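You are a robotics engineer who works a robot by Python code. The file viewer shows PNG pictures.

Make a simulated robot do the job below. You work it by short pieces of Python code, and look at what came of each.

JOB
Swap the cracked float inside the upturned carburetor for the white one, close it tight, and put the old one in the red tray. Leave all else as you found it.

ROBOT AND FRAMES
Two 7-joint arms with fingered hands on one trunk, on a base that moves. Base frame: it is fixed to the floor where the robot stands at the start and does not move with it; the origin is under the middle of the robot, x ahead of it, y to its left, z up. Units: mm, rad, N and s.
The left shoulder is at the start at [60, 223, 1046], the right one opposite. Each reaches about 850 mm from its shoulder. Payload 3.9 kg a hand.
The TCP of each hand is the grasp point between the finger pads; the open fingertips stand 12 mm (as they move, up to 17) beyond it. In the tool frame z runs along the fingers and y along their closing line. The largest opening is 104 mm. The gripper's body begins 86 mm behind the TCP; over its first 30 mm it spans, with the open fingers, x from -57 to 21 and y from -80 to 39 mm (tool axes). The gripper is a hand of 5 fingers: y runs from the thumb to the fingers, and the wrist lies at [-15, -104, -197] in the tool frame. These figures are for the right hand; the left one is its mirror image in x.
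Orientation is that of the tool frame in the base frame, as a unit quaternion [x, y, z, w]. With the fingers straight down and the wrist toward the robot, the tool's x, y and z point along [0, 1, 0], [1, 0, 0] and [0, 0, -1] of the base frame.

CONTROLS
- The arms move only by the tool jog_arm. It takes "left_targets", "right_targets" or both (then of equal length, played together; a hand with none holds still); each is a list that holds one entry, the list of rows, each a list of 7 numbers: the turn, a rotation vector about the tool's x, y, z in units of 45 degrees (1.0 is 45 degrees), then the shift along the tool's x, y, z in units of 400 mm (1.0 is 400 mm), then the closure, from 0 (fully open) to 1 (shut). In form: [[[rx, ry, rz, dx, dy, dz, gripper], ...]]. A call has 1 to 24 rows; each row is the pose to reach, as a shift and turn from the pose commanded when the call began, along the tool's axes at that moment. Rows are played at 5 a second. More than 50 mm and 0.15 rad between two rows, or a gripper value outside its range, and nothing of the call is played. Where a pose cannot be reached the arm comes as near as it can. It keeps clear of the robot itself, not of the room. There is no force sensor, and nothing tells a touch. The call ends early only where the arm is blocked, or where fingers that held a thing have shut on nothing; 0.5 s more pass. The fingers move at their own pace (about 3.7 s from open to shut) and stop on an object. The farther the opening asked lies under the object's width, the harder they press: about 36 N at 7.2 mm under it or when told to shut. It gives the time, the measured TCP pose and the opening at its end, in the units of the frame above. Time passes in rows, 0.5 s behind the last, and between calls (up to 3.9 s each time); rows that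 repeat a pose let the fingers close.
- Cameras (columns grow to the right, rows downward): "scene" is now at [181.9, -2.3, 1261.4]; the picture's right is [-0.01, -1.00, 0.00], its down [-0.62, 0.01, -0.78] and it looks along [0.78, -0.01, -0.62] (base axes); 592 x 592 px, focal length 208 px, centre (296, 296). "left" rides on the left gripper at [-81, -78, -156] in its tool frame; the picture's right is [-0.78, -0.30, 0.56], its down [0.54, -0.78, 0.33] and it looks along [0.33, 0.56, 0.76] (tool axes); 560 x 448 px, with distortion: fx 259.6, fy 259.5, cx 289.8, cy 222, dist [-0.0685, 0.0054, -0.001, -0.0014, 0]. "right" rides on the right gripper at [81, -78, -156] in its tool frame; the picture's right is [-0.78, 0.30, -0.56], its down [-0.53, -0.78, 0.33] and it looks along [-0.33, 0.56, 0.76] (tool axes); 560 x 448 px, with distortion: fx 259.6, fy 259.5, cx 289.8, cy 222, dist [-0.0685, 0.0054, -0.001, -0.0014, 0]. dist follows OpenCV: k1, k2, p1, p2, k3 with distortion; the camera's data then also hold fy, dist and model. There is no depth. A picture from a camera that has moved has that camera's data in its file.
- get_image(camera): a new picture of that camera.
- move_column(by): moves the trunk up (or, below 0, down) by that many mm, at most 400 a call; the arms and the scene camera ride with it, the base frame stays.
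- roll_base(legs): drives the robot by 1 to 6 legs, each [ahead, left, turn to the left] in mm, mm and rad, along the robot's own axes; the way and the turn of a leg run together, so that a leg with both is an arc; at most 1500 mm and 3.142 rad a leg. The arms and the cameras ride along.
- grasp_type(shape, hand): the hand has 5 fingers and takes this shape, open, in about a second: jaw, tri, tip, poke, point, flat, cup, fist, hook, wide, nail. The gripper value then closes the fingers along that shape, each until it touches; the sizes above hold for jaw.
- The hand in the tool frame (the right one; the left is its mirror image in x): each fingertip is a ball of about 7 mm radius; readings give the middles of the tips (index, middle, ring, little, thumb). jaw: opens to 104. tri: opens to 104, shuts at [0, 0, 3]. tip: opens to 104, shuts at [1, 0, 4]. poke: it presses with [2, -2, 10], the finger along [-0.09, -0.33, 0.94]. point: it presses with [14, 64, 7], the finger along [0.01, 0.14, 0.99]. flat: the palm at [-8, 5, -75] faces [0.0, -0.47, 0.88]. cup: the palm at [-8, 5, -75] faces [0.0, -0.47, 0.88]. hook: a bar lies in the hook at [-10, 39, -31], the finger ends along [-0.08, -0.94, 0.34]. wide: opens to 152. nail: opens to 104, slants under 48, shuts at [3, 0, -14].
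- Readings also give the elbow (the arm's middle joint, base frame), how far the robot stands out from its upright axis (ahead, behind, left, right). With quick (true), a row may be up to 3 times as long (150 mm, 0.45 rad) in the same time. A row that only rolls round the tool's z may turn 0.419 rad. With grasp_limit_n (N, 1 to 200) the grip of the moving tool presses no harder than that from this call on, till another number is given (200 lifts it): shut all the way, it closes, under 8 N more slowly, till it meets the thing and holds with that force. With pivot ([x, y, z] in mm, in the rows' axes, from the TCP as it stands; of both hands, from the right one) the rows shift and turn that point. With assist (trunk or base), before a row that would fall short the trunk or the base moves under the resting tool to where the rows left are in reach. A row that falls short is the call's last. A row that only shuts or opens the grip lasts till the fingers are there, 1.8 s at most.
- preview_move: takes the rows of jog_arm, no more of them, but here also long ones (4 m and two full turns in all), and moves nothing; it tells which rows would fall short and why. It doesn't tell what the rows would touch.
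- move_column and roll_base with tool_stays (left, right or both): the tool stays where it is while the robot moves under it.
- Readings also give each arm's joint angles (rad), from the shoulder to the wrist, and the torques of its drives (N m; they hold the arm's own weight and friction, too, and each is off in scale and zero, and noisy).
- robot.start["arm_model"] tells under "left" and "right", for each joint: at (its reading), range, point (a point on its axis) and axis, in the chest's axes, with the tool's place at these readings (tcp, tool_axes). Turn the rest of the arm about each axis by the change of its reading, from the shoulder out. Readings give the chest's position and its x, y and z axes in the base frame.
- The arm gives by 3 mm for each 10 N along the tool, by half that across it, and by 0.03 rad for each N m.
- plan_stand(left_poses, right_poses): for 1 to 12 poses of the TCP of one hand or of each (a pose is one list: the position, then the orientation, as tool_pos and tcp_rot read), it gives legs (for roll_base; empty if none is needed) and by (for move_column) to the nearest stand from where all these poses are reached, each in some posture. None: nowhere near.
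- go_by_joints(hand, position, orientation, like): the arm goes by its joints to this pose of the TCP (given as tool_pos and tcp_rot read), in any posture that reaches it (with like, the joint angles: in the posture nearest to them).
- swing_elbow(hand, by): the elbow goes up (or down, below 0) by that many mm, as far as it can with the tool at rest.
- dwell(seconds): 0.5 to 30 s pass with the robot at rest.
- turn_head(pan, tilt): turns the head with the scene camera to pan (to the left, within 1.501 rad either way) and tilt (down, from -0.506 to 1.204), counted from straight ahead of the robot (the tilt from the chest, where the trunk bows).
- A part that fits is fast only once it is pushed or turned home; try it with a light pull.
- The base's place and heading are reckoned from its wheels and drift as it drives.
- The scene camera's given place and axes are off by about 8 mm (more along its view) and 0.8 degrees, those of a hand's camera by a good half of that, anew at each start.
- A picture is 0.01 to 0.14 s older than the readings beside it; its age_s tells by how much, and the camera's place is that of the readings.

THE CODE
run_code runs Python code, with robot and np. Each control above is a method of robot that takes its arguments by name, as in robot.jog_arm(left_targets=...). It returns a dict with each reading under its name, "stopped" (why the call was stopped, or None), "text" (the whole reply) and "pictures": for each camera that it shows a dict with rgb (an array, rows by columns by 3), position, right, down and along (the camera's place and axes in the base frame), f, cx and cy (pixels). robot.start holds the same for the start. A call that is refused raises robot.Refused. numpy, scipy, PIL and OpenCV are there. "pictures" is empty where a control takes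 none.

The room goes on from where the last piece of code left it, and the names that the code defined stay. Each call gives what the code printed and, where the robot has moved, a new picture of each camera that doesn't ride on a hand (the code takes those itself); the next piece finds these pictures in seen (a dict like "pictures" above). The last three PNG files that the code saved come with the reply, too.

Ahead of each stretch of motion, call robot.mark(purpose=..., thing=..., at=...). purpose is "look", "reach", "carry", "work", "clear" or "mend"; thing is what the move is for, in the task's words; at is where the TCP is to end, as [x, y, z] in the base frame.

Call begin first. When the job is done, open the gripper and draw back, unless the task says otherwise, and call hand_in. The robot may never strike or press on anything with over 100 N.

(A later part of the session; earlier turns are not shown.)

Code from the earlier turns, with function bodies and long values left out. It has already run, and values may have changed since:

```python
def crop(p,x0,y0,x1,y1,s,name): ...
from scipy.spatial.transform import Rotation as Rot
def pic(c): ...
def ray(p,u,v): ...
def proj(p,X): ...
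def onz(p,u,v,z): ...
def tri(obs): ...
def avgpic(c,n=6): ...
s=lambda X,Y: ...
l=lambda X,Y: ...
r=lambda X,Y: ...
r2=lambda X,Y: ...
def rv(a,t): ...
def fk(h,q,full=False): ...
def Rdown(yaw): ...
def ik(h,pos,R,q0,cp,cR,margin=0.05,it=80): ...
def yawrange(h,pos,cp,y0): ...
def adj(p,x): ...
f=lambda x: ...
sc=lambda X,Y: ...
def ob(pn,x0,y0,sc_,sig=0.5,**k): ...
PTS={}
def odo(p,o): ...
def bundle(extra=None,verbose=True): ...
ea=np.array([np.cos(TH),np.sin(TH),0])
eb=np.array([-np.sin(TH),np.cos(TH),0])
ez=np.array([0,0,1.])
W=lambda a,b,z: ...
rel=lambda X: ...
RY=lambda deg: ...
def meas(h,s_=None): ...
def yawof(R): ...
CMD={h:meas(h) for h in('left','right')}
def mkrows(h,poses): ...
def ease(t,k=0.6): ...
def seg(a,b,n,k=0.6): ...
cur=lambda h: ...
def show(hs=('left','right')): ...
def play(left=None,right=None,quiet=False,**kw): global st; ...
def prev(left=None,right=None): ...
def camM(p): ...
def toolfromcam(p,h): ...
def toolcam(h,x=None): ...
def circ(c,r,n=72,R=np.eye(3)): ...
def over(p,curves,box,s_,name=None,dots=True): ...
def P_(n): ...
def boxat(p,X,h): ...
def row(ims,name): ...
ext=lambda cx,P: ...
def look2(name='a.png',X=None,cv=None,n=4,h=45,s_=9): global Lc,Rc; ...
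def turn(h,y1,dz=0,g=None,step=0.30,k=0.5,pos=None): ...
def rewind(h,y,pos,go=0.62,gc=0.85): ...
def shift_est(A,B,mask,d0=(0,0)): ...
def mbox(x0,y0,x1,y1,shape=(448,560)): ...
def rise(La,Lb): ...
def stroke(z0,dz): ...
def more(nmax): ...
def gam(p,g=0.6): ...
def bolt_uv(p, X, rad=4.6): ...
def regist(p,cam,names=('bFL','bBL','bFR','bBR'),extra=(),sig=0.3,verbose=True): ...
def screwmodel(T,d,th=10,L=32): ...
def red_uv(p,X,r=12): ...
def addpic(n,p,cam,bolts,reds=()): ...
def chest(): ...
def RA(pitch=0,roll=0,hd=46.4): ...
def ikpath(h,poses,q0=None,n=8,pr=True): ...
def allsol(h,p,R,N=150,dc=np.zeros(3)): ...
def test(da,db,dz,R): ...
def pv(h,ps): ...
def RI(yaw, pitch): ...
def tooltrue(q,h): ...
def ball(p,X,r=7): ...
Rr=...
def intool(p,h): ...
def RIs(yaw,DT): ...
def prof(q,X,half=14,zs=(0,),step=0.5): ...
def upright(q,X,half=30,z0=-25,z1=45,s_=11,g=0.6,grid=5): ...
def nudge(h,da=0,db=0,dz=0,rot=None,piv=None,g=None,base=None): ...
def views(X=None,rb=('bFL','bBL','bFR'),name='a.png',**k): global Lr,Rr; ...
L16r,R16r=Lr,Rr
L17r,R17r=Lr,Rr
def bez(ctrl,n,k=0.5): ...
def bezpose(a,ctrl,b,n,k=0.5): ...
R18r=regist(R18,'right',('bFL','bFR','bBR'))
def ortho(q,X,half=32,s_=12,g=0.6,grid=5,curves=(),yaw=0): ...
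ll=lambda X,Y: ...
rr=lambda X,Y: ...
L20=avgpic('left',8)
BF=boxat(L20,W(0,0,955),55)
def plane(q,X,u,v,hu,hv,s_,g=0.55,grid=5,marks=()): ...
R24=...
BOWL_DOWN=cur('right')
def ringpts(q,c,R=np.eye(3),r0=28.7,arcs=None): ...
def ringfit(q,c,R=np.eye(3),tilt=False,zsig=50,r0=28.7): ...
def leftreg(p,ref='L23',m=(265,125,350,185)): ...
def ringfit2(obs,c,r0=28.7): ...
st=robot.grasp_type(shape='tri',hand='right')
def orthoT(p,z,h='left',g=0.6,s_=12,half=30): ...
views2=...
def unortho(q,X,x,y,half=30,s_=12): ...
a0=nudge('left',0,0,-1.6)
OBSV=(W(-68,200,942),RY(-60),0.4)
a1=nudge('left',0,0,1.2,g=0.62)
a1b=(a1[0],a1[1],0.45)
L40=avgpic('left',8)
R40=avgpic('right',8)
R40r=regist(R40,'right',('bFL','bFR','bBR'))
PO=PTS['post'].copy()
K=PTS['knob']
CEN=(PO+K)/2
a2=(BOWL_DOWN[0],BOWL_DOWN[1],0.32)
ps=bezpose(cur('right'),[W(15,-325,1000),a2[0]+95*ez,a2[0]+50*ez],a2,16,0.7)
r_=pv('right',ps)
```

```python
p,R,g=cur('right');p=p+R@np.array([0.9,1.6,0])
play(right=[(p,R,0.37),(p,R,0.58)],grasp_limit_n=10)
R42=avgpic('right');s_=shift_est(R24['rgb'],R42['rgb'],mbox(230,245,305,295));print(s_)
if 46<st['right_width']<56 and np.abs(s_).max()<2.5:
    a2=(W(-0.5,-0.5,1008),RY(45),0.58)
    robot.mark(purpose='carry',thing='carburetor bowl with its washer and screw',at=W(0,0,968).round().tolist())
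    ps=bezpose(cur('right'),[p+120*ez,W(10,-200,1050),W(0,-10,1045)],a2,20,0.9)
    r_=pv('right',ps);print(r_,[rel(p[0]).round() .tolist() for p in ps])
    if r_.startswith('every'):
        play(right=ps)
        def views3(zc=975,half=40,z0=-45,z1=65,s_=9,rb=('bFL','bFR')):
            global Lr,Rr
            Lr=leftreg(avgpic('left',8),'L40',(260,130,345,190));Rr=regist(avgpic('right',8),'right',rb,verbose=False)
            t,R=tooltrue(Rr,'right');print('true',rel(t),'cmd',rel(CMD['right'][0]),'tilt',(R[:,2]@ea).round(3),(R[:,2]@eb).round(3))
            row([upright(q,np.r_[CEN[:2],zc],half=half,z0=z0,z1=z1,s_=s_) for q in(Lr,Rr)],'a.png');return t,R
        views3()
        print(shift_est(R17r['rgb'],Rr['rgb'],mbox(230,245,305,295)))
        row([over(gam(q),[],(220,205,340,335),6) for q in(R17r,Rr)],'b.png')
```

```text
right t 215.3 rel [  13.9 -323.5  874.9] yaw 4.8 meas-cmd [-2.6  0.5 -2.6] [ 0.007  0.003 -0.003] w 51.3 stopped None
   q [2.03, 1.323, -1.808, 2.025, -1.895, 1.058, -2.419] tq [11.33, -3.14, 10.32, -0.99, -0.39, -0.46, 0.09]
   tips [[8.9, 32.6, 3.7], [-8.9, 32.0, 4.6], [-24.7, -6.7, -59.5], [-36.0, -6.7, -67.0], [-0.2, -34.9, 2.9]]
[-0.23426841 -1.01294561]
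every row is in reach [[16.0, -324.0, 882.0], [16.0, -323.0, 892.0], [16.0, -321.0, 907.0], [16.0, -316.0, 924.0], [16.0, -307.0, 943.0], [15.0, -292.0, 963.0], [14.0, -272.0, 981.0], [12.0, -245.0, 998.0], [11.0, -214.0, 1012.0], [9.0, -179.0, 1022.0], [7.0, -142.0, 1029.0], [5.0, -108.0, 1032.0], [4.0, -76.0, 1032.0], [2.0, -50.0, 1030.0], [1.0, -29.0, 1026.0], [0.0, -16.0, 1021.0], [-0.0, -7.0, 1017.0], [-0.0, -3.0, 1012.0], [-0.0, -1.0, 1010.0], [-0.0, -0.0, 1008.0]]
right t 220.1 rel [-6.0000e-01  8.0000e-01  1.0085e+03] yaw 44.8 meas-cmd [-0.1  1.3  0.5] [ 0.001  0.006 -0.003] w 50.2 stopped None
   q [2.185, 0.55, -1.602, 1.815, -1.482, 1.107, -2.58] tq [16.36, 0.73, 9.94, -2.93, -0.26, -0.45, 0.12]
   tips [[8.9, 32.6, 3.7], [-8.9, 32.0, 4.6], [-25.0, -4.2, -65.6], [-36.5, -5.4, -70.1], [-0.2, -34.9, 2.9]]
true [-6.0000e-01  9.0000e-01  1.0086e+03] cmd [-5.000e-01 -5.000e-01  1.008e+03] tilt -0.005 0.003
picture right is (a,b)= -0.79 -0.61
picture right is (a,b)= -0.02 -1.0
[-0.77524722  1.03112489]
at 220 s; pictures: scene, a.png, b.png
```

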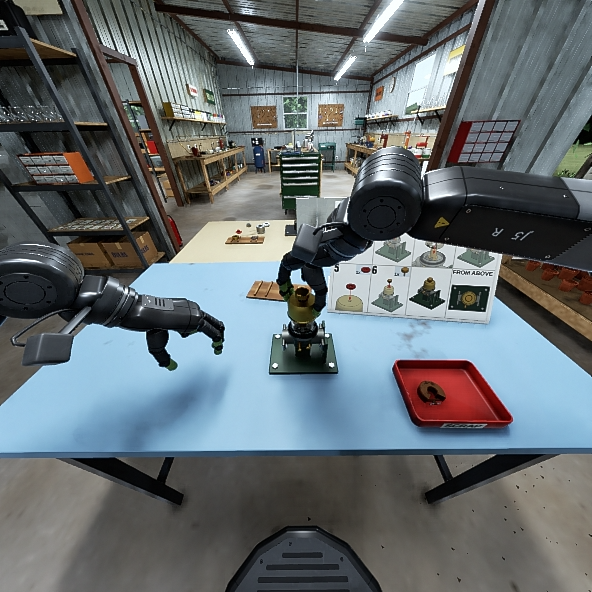

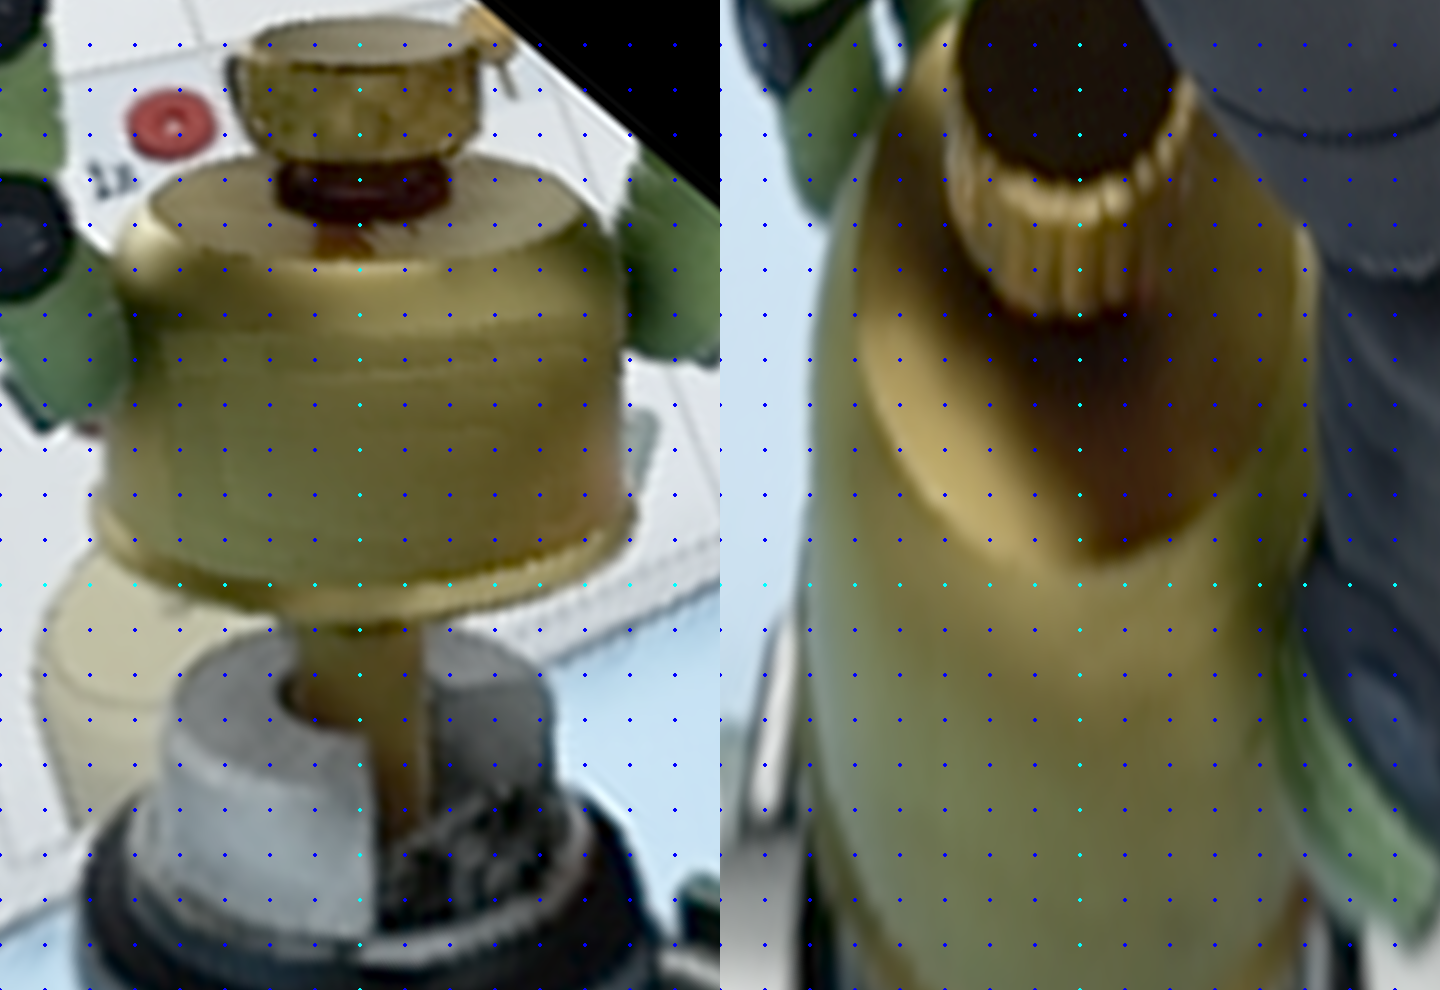

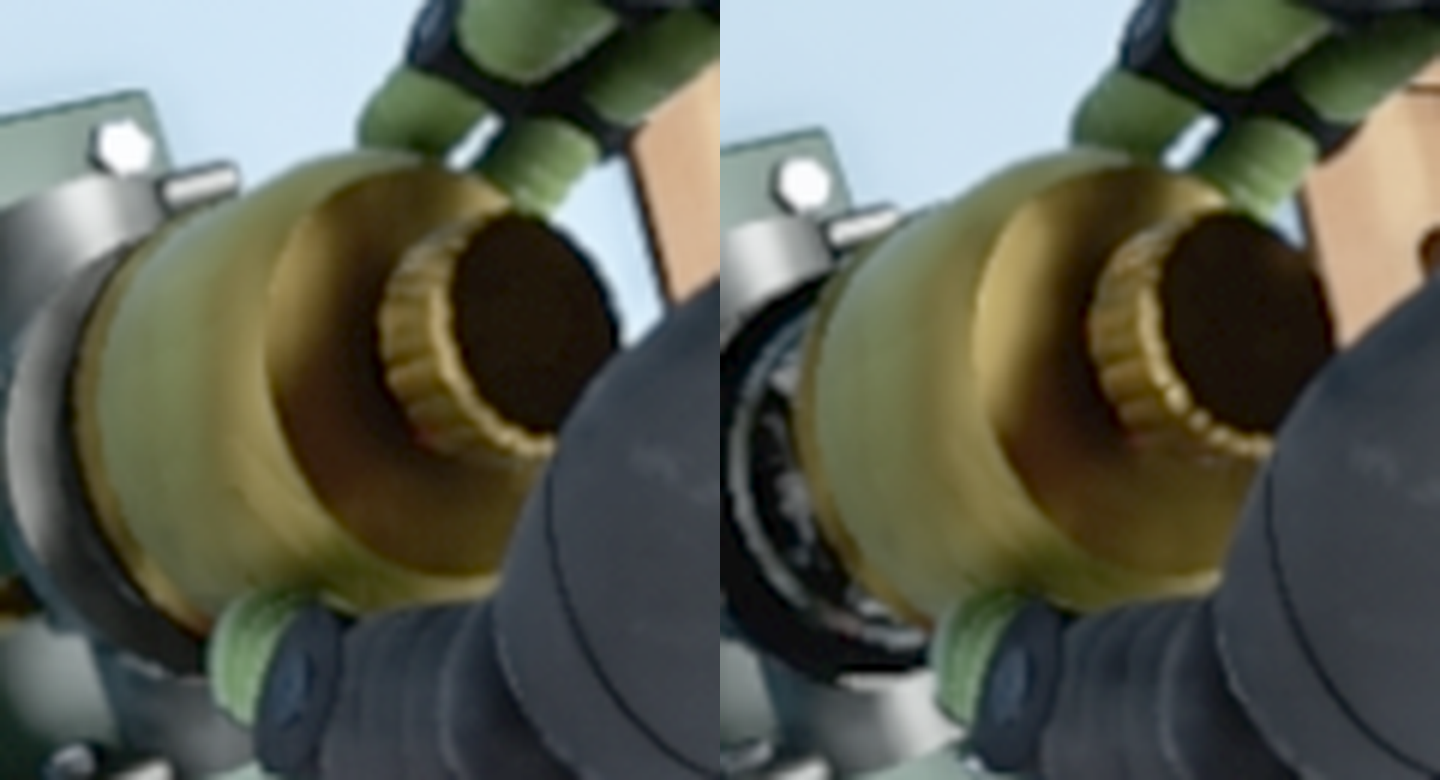

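```python
play(right=seg(cur('right'),nudge('right',0.6,-0.9,-28),7,0.7))
t,R=views3(zc=975,z0=-45,z1=42,s_=10)
```

```text
right t 221.8 rel [-1.200e+00 -9.000e-01  9.785e+02] yaw 44.8 meas-cmd [-1.3  0.5 -1.5] [ 0.001  0.006 -0.003] w 50.2 stopped None
   q [2.138, 0.564, -1.646, 1.857, -1.548, 1.052, -2.546] tq [16.15, 0.59, 9.83, -2.63, -0.38, -0.52, 0.13]
   tips [[8.9, 32.6, 3.7], [-8.9, 32.0, 4.6], [-25.0, -4.2, -65.6], [-36.5, -5.4, -70.1], [-0.2, -34.9, 2.9]]
true [ 1.000e-01 -5.000e-01  9.789e+02] cmd [ 1.0e-01 -1.4e+00  9.8e+02] tilt -0.004 0.003
picture right is (a,b)= -0.79 -0.61
picture right is (a,b)= -0.0 -1.0
at 222 s; pictures: scene, a.png
```

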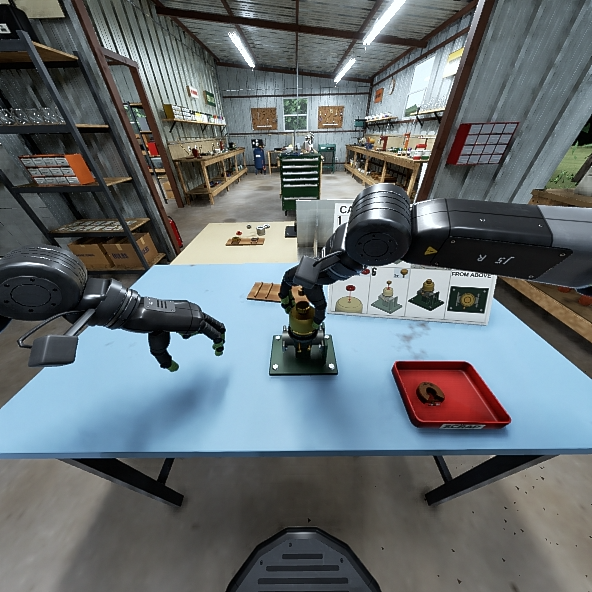

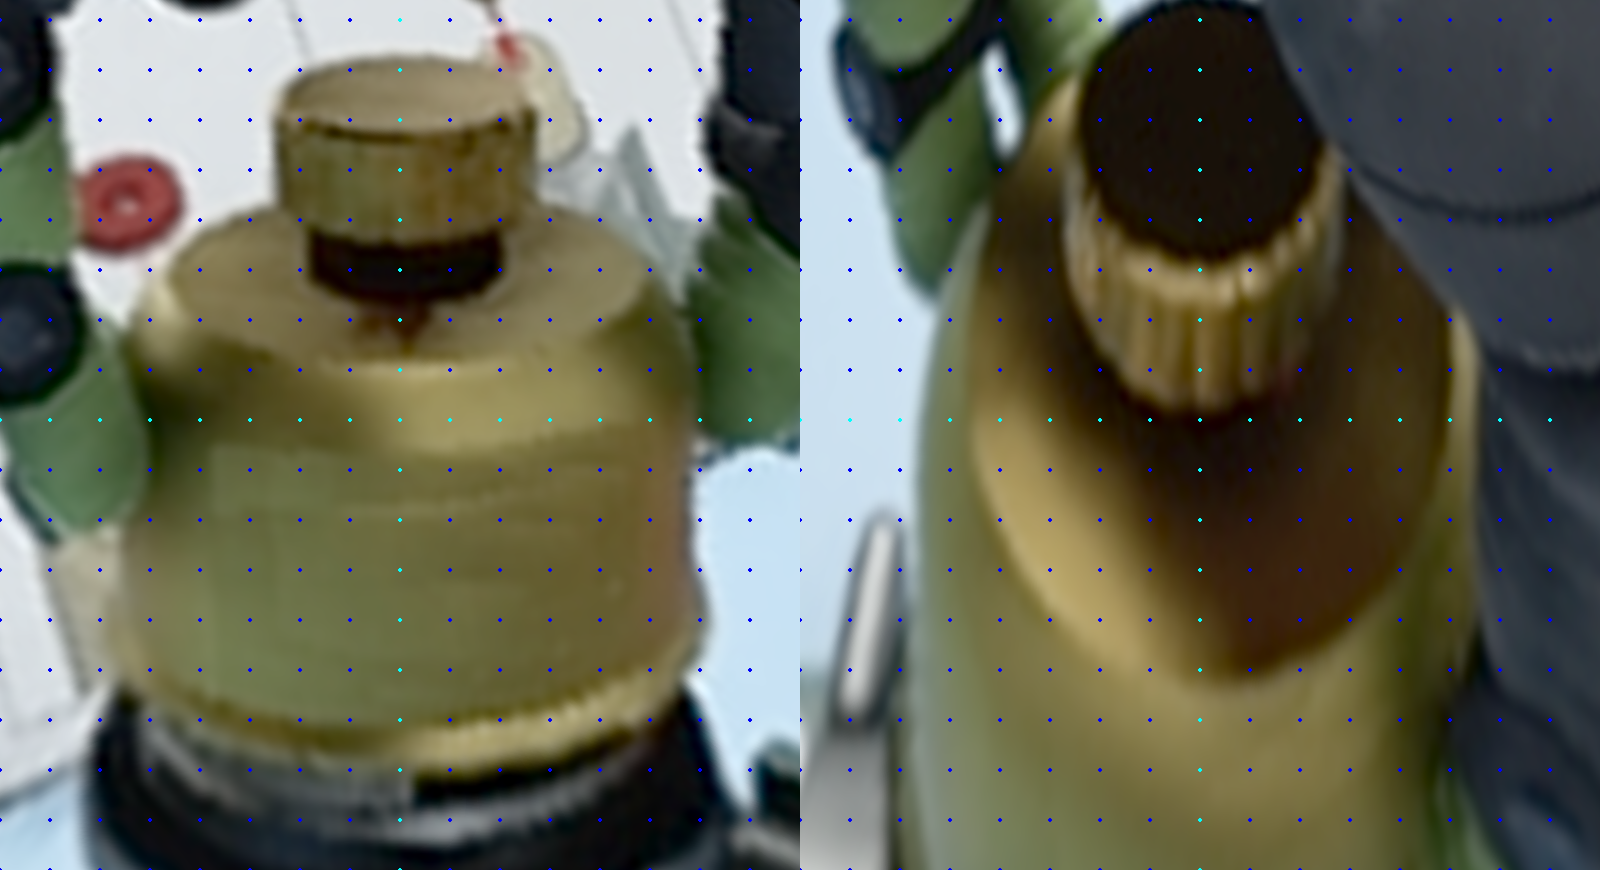

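```python
play(right=seg(cur('right'),nudge('right',0,0.5,-7),4,0.4))
t,R=views3(zc=968,z0=-45,z1=42,s_=10)
```

```text
right t 223.0 rel [3.000e-01 1.400e+00 9.733e+02] yaw 44.8 meas-cmd [0.2 2.3 0.3] [ 0.001  0.006 -0.003] w 50.2 stopped None
   q [2.128, 0.562, -1.653, 1.864, -1.566, 1.042, -2.538] tq [15.89, 0.79, 9.5, -2.8, -0.36, -0.58, 0.13]
   tips [[8.9, 32.6, 3.7], [-8.9, 32.0, 4.6], [-25.0, -4.2, -65.6], [-36.5, -5.4, -70.1], [-0.2, -34.9, 2.9]]
true [4.000e-01 3.000e-01 9.724e+02] cmd [ 1.00e-01 -9.00e-01  9.73e+02] tilt -0.005 0.002
picture right is (a,b)= -0.79 -0.61
picture right is (a,b)= -0.01 -1.0
at 223 s; pictures: scene, a.png
```

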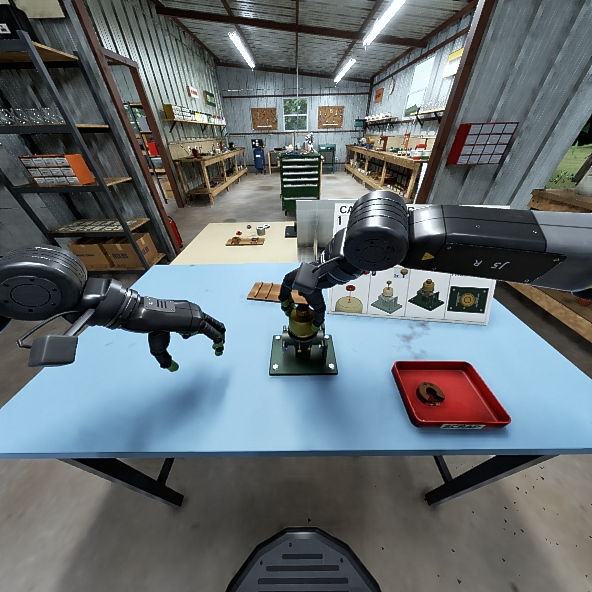

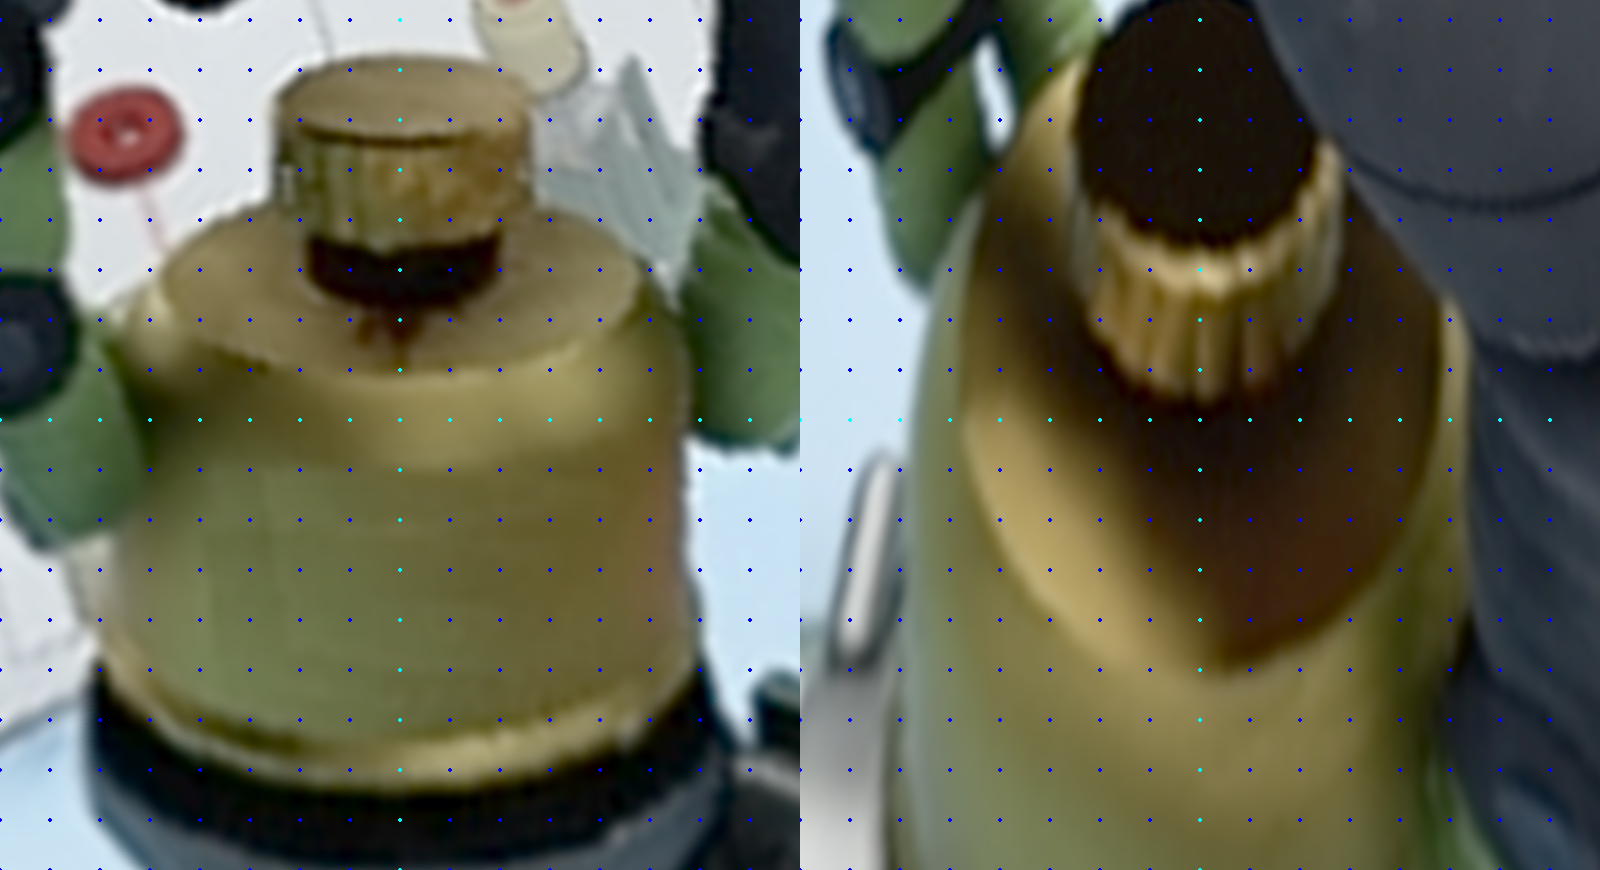

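```python
play(right=seg(cur('right'),nudge('right',-0.2,-0.2,-6),4,0.5))
t,R=views3(zc=970,z0=-45,z1=42,s_=10)
row([upright(q,np.r_[CEN[:2],970],half=40,z0=-75,z1=42,s_=8) for q in(R16r,Rr)],'b.png')
L45r,R45r=Lr,Rr
```

```text
right t 224.1 rel [ 7.000e-01 -5.000e-01  9.686e+02] yaw 44.8 meas-cmd [0.8 0.6 1.6] [ 0.003  0.005 -0.003] w 50.1 stopped None
   q [2.119, 0.567, -1.656, 1.874, -1.58, 1.033, -2.531] tq [15.14, -0.36, 8.72, -2.84, -0.32, -0.26, 0.05]
   tips [[8.9, 32.6, 3.7], [-8.9, 32.0, 4.6], [-25.0, -4.2, -65.6], [-36.5, -5.4, -70.1], [-0.2, -34.9, 2.9]]
true [-4.000e-01 -2.000e-01  9.679e+02] cmd [-1.00e-01 -1.10e+00  9.67e+02] tilt -0.004 0.004
picture right is (a,b)= -0.79 -0.61
picture right is (a,b)= -0.0 -1.0
picture right is (a,b)= -0.02 -1.0
picture right is (a,b)= -0.0 -1.0
at 224 s; pictures: scene, a.png, b.png
```

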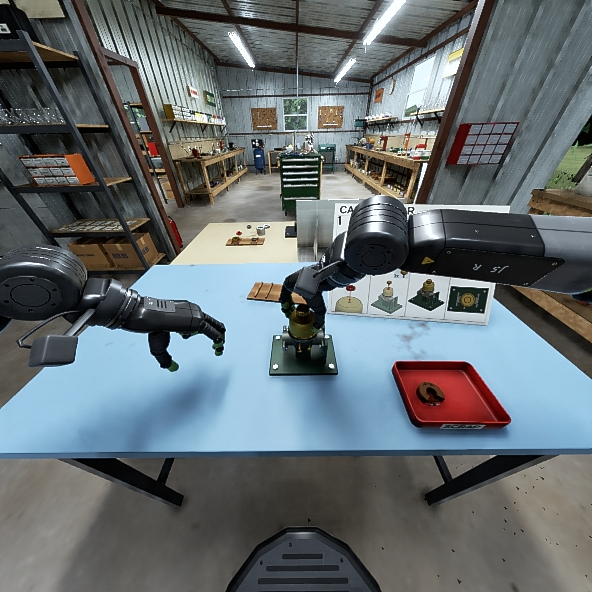

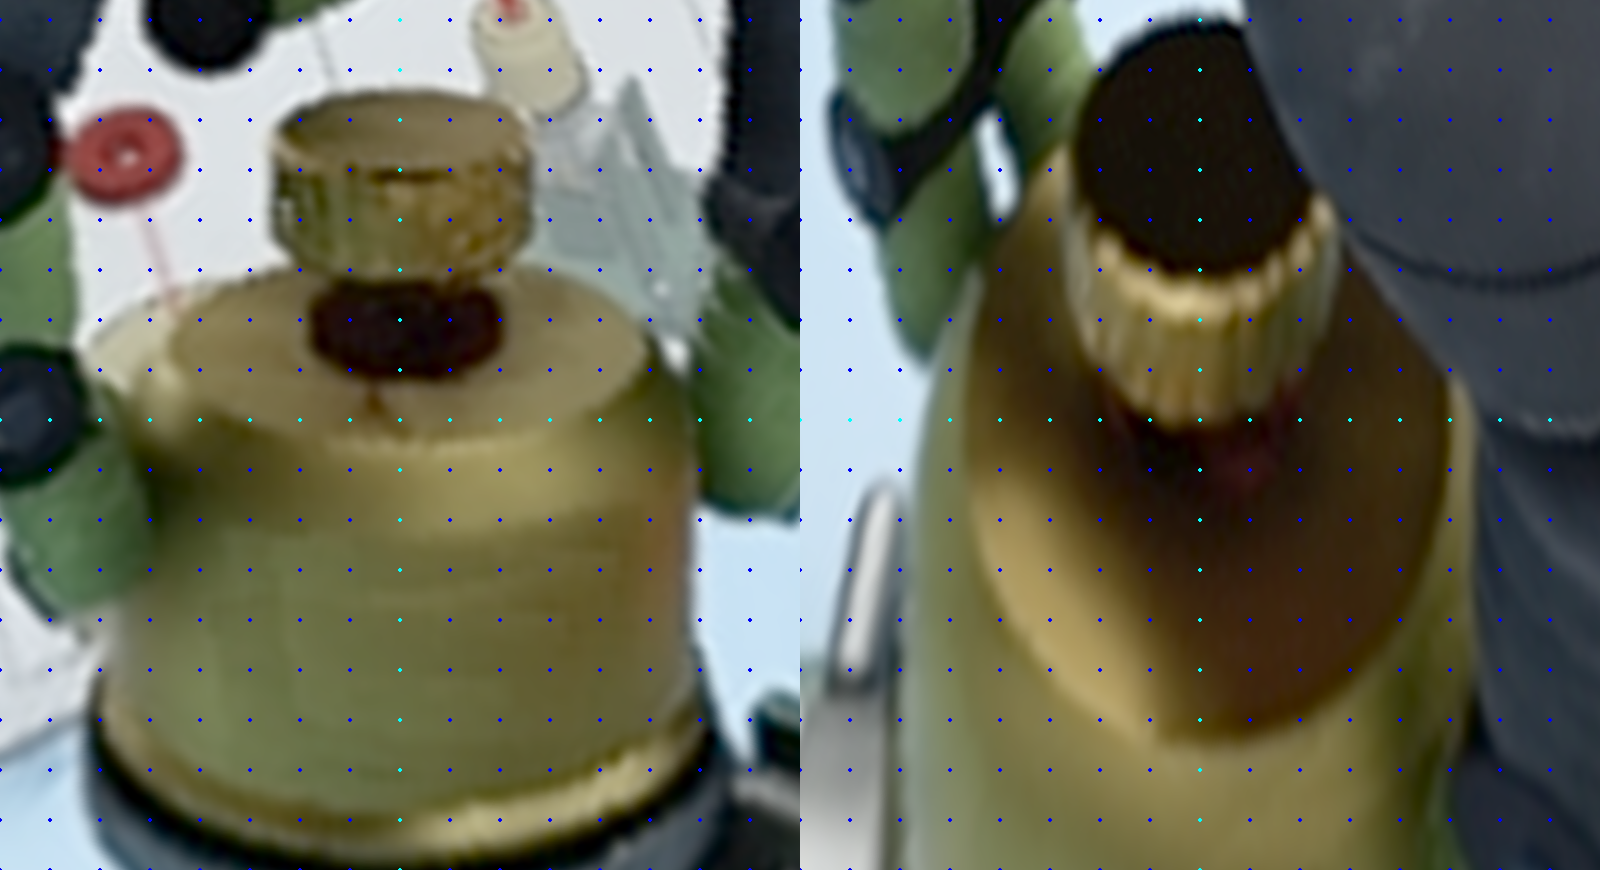

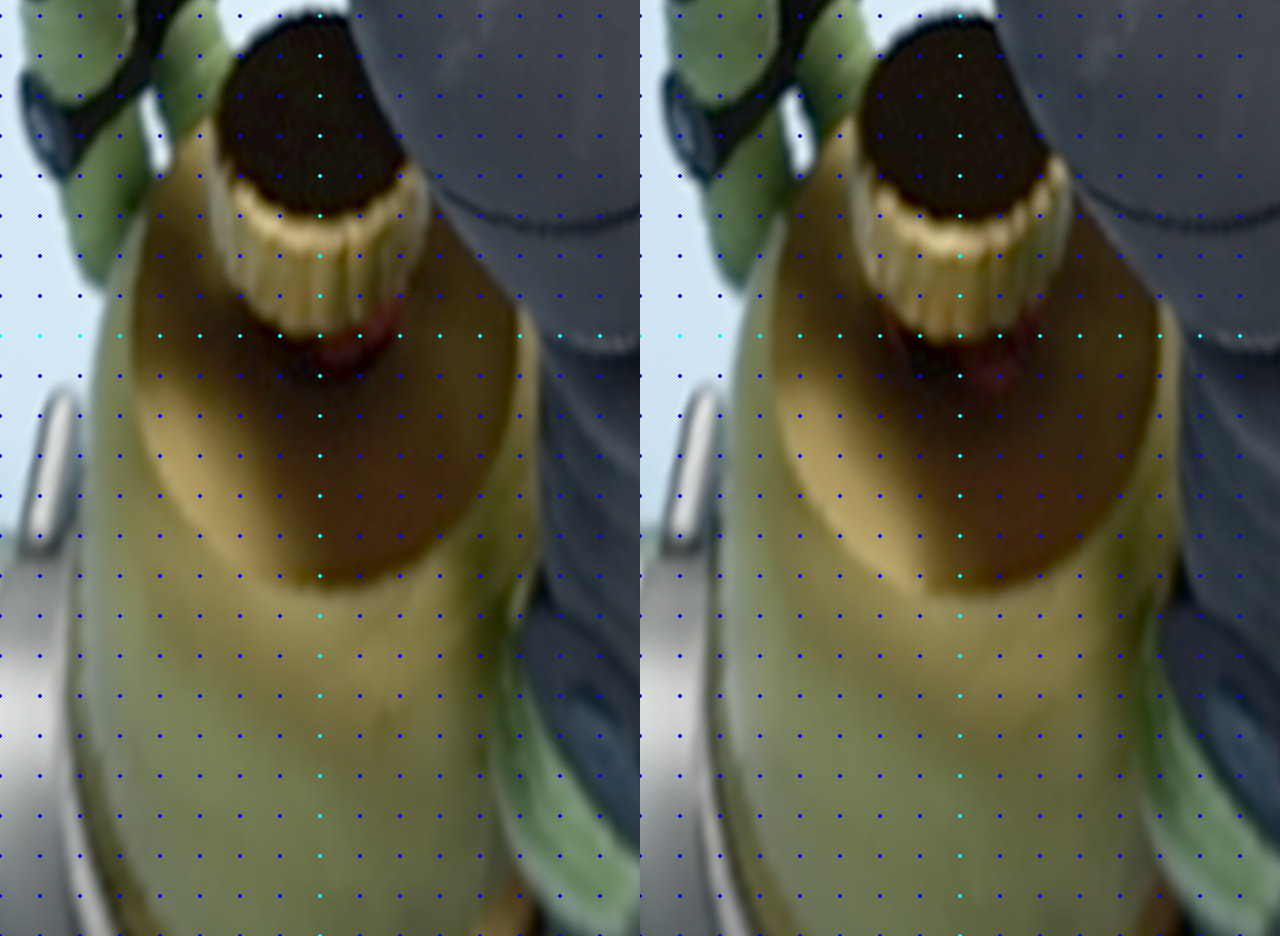

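```python
p,R,g=cur('right'); print(rel(p),g)
print(st['text'][:1500])
```

```text
[-1.00e-01 -1.10e+00  9.67e+02] 0.58
time_s: 224.1
left_tool_pos: [700.6, 91.3, 943.3]
left_tcp_rot: [0.906, 0.424, 0.0, 0.001]
left_width: 63.3
left_shape: tri
left_fingertips: [[-8.4, 38.1, 3.4], [9.0, 38.6, 4.7], [25.3, -7.2, -56.1], [36.0, -8.0, -62.1], [-1.2, -39.8, 2.7]]
left_joint angles: [1.922, 1.182, -1.461, 2.121, 1.836, -1.127, -0.096]
left_joint torques: [8.91, -1.27, 6.92, -0.34, 0.12, 0.8, 0.12]
left_elbow: [375.1, 320.2, 1079.4]
right_tool_pos: [834.6, -74.2, 968.6]
right_tcp_rot: [0.215, 0.977, 0.001, -0.003]
right_width: 50.1
right_shape: tri
right_fingertips: [[8.9, 32.6, 3.7], [-8.9, 32.0, 4.6], [-25.0, -4.2, -65.6], [-36.5, -5.4, -70.1], [-0.2, -34.9, 2.9]]
right_joint angles: [2.119, 0.567, -1.656, 1.874, -1.58, 1.033, -2.531]
right_joint torques: [15.14, -0.36, 8.72, -2.84, -0.32, -0.26, 0.05]
right_elbow: [811.3, -480.8, 1152.7]
right joints allow a turn about the tool's z of: [6.109, -0.175]
trunk travel left (down, up): [-171.0, 220.0]
robot x, y, heading: [371.5, -234.9, 0.355]
stands out: [551.0, 424.0, 588.0, 444.0]
chest position: [389.8, -228.8, 1055.5]
chest axes: [[0.923, 0.345, -0.1704], [-0.3503, 0.9366, -0.0011], [0.1592, 0.0607, 0.9854]]
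head pan, tilt: [-0.014, 0.494]
at 224 s; pictures: none, as the robot has not moved
```

```python
zk=997.3
robot.mark(purpose='reach',thing='thumb screw of the carburetor bowl',at=W(0,-1,zk).tolist())
a=cur('right')
b=(a[0],a[1],0.40)
c=(W(0,-1.0,zk),RY(55),0.42)
ps=[b]+seg(b,c,4)+[(c[0],c[1],0.62)]
print(pv('right',ps))
play(right=ps,grasp_limit_n=8)
t,R=views3(985,40,-35,45,9)
```

```text
every row is in reach
right t 227.5 rel [-7.000e-01 -2.000e+00  9.974e+02] yaw 54.7 meas-cmd [-0.7 -1.   0.1] [ 0.002  0.004 -0.005] w 39.6 stopped None
   q [2.108, 0.572, -1.574, 1.791, -1.417, 1.07, -2.819] tq [16.06, -0.04, 9.44, -2.61, -0.07, -0.5, 0.09]
   tips [[8.3, 26.6, 4.0], [-9.0, 26.0, 4.6], [-24.8, -7.2, -54.9], [-36.4, -8.5, -61.8], [0.5, -27.1, 2.6]]
true [-4.000e-01 -5.000e-01  9.972e+02] cmd [ -0.   -1.  997.3] tilt 0.002 0.002
picture right is (a,b)= -0.79 -0.61
picture right is (a,b)= 0.17 -0.99
at 228 s; pictures: scene, a.png
```

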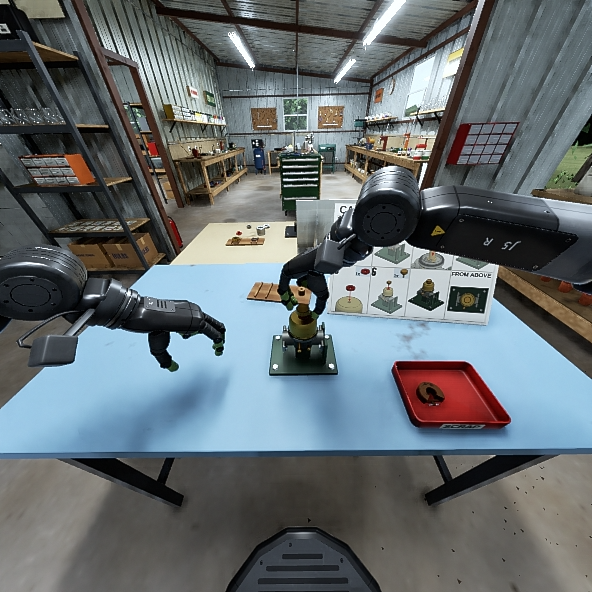

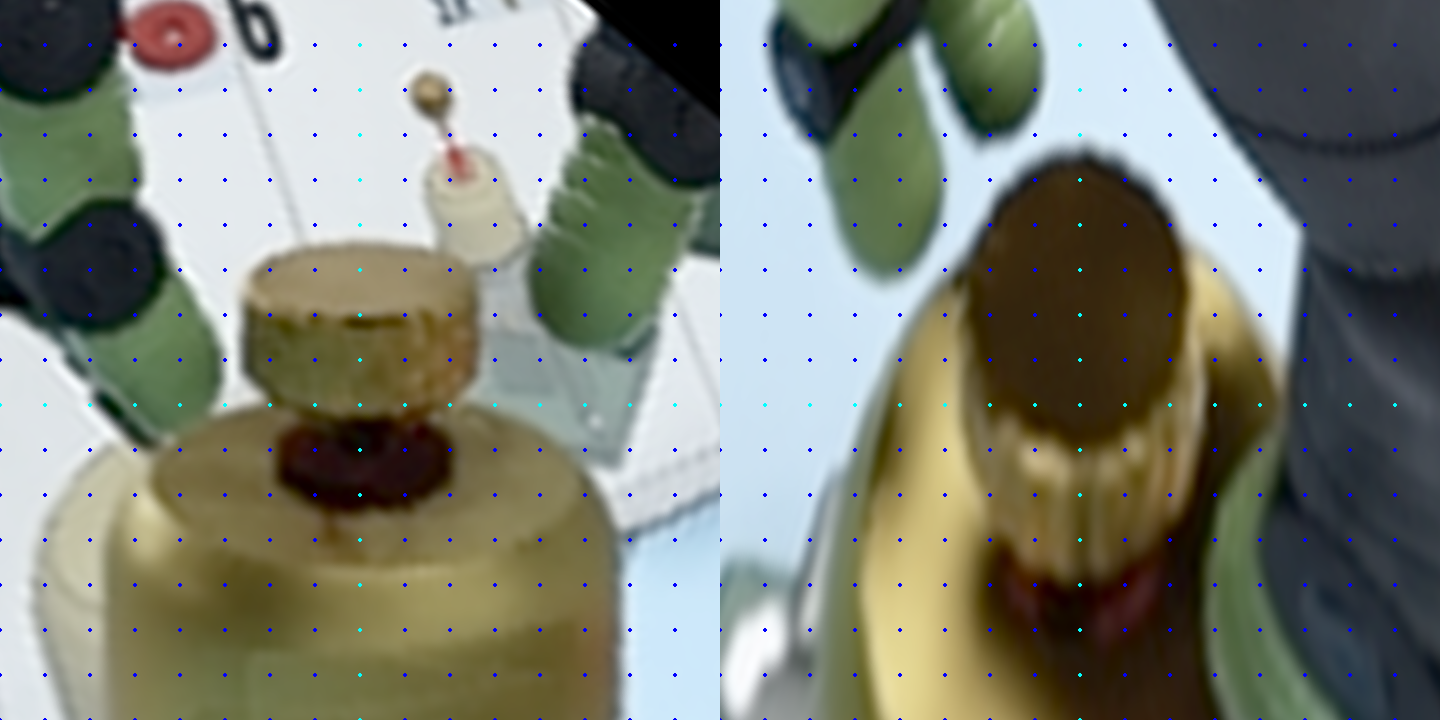

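```python
L50,R50=Lr,Rr
robot.mark(purpose='work',thing='thumb screw: screw it in clockwise',at=W(0,-0.7,zk-1).tolist())
p,R_,g=cur('right')
play(right=[(W(0.1,-0.9,zk),R_,0.85)],grasp_limit_n=8)
L51=leftreg(avgpic('left',8),'L40',(260,130,345,190))
play(right=turn('right',-100,pos=W(0,-0.7,zk-1.2)))
t,R=views3(985,40,-35,45,9,rb=('bBL','bBR'))
row([upright(q,np.r_[CEN[:2],985],half=25,z0=-20,z1=30,s_=10) for q in(L50,L51,Lr)],'b.png')
```

```text
right t 229.1 rel [-3.000e-01 -1.900e+00  9.969e+02] yaw 54.7 meas-cmd [-0.4 -1.  -0.4] [ 0.002  0.004 -0.005] w 23.6 stopped None
   q [2.107, 0.571, -1.574, 1.787, -1.417, 1.07, -2.82] tq [15.77, -1.04, 9.94, -3.13, -0.31, -0.79, 0.08]
   tips [[9.7, 16.2, 3.0], [-8.5, 17.0, 2.6], [-24.3, -7.5, -60.2], [-36.0, -8.3, -66.1], [0.5, -17.9, 2.2]]
right t 232.0 rel [-1.000e-01 -1.000e-01  9.973e+02] yaw -100.2 meas-cmd [-0.1  0.6  1.2] [ 0.002  0.002 -0.004] w 22.5 stopped None
   q [2.37, -0.143, -2.059, 1.115, -0.99, 2.018, -0.396] tq [15.86, 7.56, 4.83, -3.76, -0.43, 0.83, 0.21]
   tips [[9.0, 16.8, 4.4], [-8.9, 17.8, 3.8], [-25.7, -5.0, -64.7], [-37.3, -5.2, -69.7], [-0.4, -19.1, 1.1]]
true [-4.000e-01 -7.000e-01  9.969e+02] cmd [-0.000e+00 -7.000e-01  9.961e+02] tilt -0.004 0.001
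picture right is (a,b)= -0.79 -0.61
picture right is (a,b)= -0.56 0.83
picture right is (a,b)= -0.79 -0.61
picture right is (a,b)= -0.79 -0.61
picture right is (a,b)= -0.79 -0.61
at 232 s; pictures: scene, a.png, b.png
```

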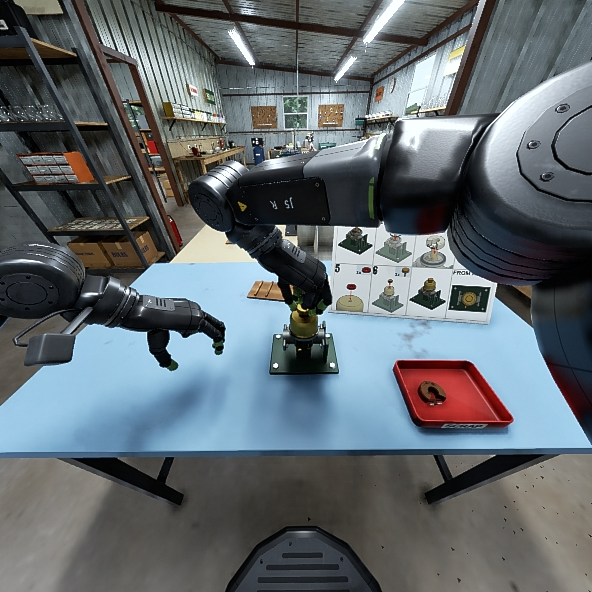

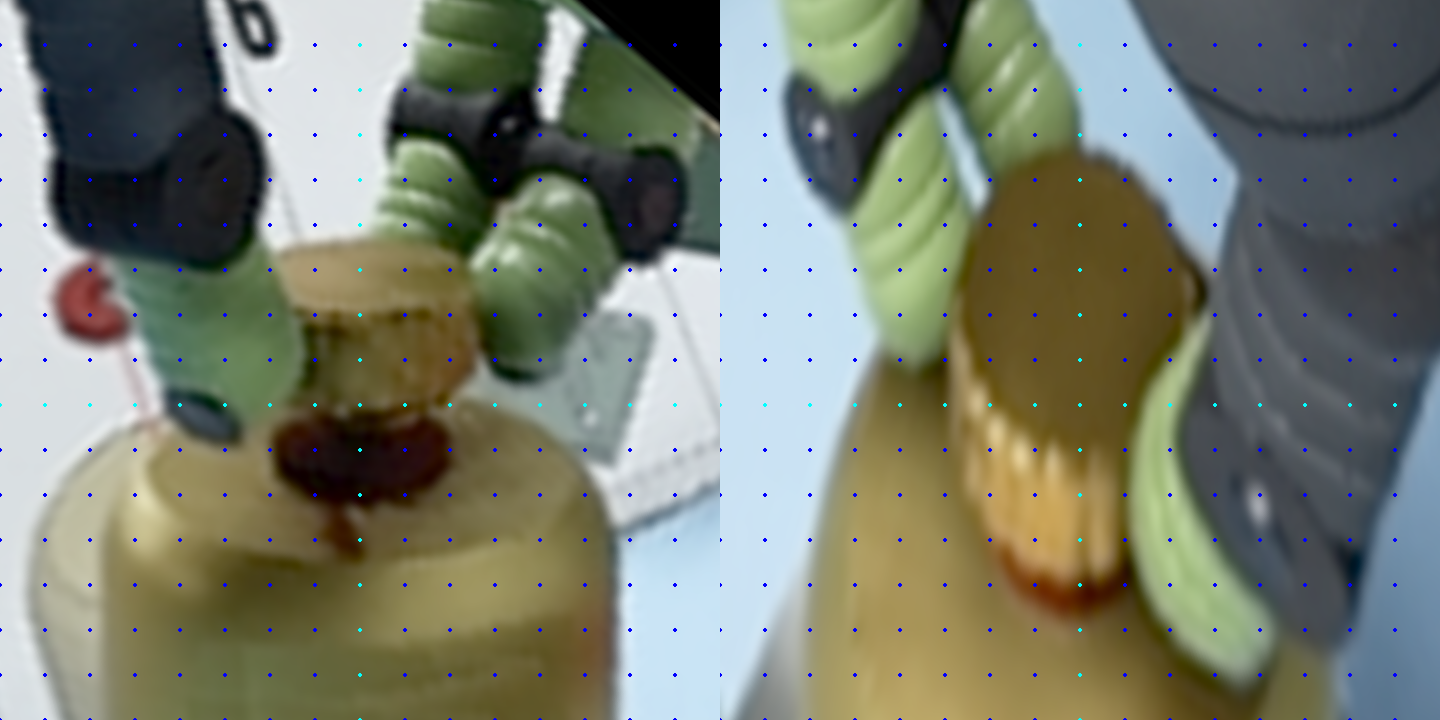

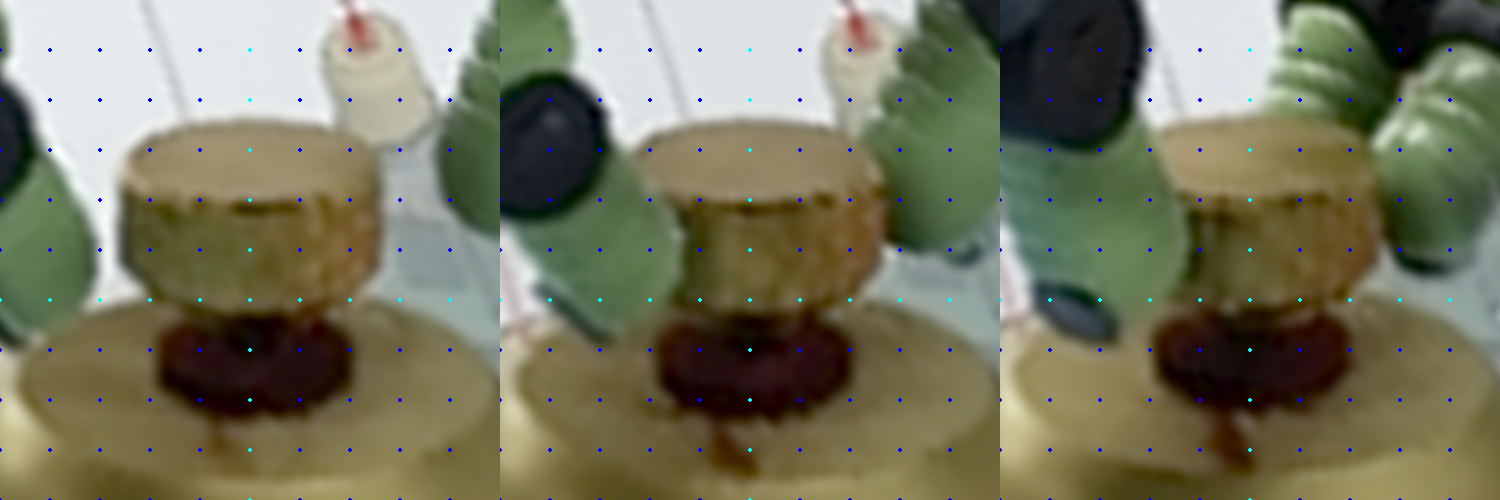

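```python
HIST=[L51]
def cycle(z,lim,y1=-100,dz=-1.0,pic=True):
    play(right=rewind('right',55,W(0.1,-0.9,z)),grasp_limit_n=lim,quiet=True)
    w0=st['right_width']
    HIST.append(leftreg(avgpic('left',8),'L40',(260,130,345,190)))
    s=play(right=turn('right',y1,pos=W(0,-0.6,z+dz)),quiet=True)
    Rm=Rot.from_quat(st['right_tcp_rot']).as_matrix()
    print('t',st['time_s'],'w',w0,st['right_width'],'rel',rel(np.array(st['right_tool_pos'])).round(1),'yaw',round(yawof(Rm),1),'tq',st['right_joint torques'],'tips',[st['right_fingertips'][i] for i in(0,1,4)],s)
    return s
robot.mark(purpose='work',thing='thumb screw: screw it in clockwise',at=W(0,-0.6,995.4).tolist())
cycle(996.9,8);cycle(996.4,10)
row([upright(q,np.r_[CEN[:2],985],half=25,z0=-20,z1=30,s_=10) for q in HIST],'b.png')
```

```text
t 239.5 w 22.3 22.8 rel [-2.000e-01  4.000e-01  9.978e+02] yaw -100.1 tq [16.26, 7.43, 4.1, -3.7, -0.71, 1.05, 0.23] tips [[9.0, 16.8, 4.4], [-8.8, 16.7, 2.6], [0.0, -18.6, 2.0]] None
t 247.5 w 22.4 20.9 rel [-8.00e-01 -2.00e-01  9.96e+02] yaw -100.0 tq [16.27, 5.65, 5.13, -4.2, -0.3, 0.6, 0.2] tips [[9.8, 16.1, 3.5], [-9.5, 15.7, 4.2], [0.1, -19.5, 1.6]] None
picture right is (a,b)= -0.79 -0.61
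picture right is (a,b)= -0.79 -0.61
picture right is (a,b)= -0.79 -0.61
at 248 s; pictures: scene, b.png
```

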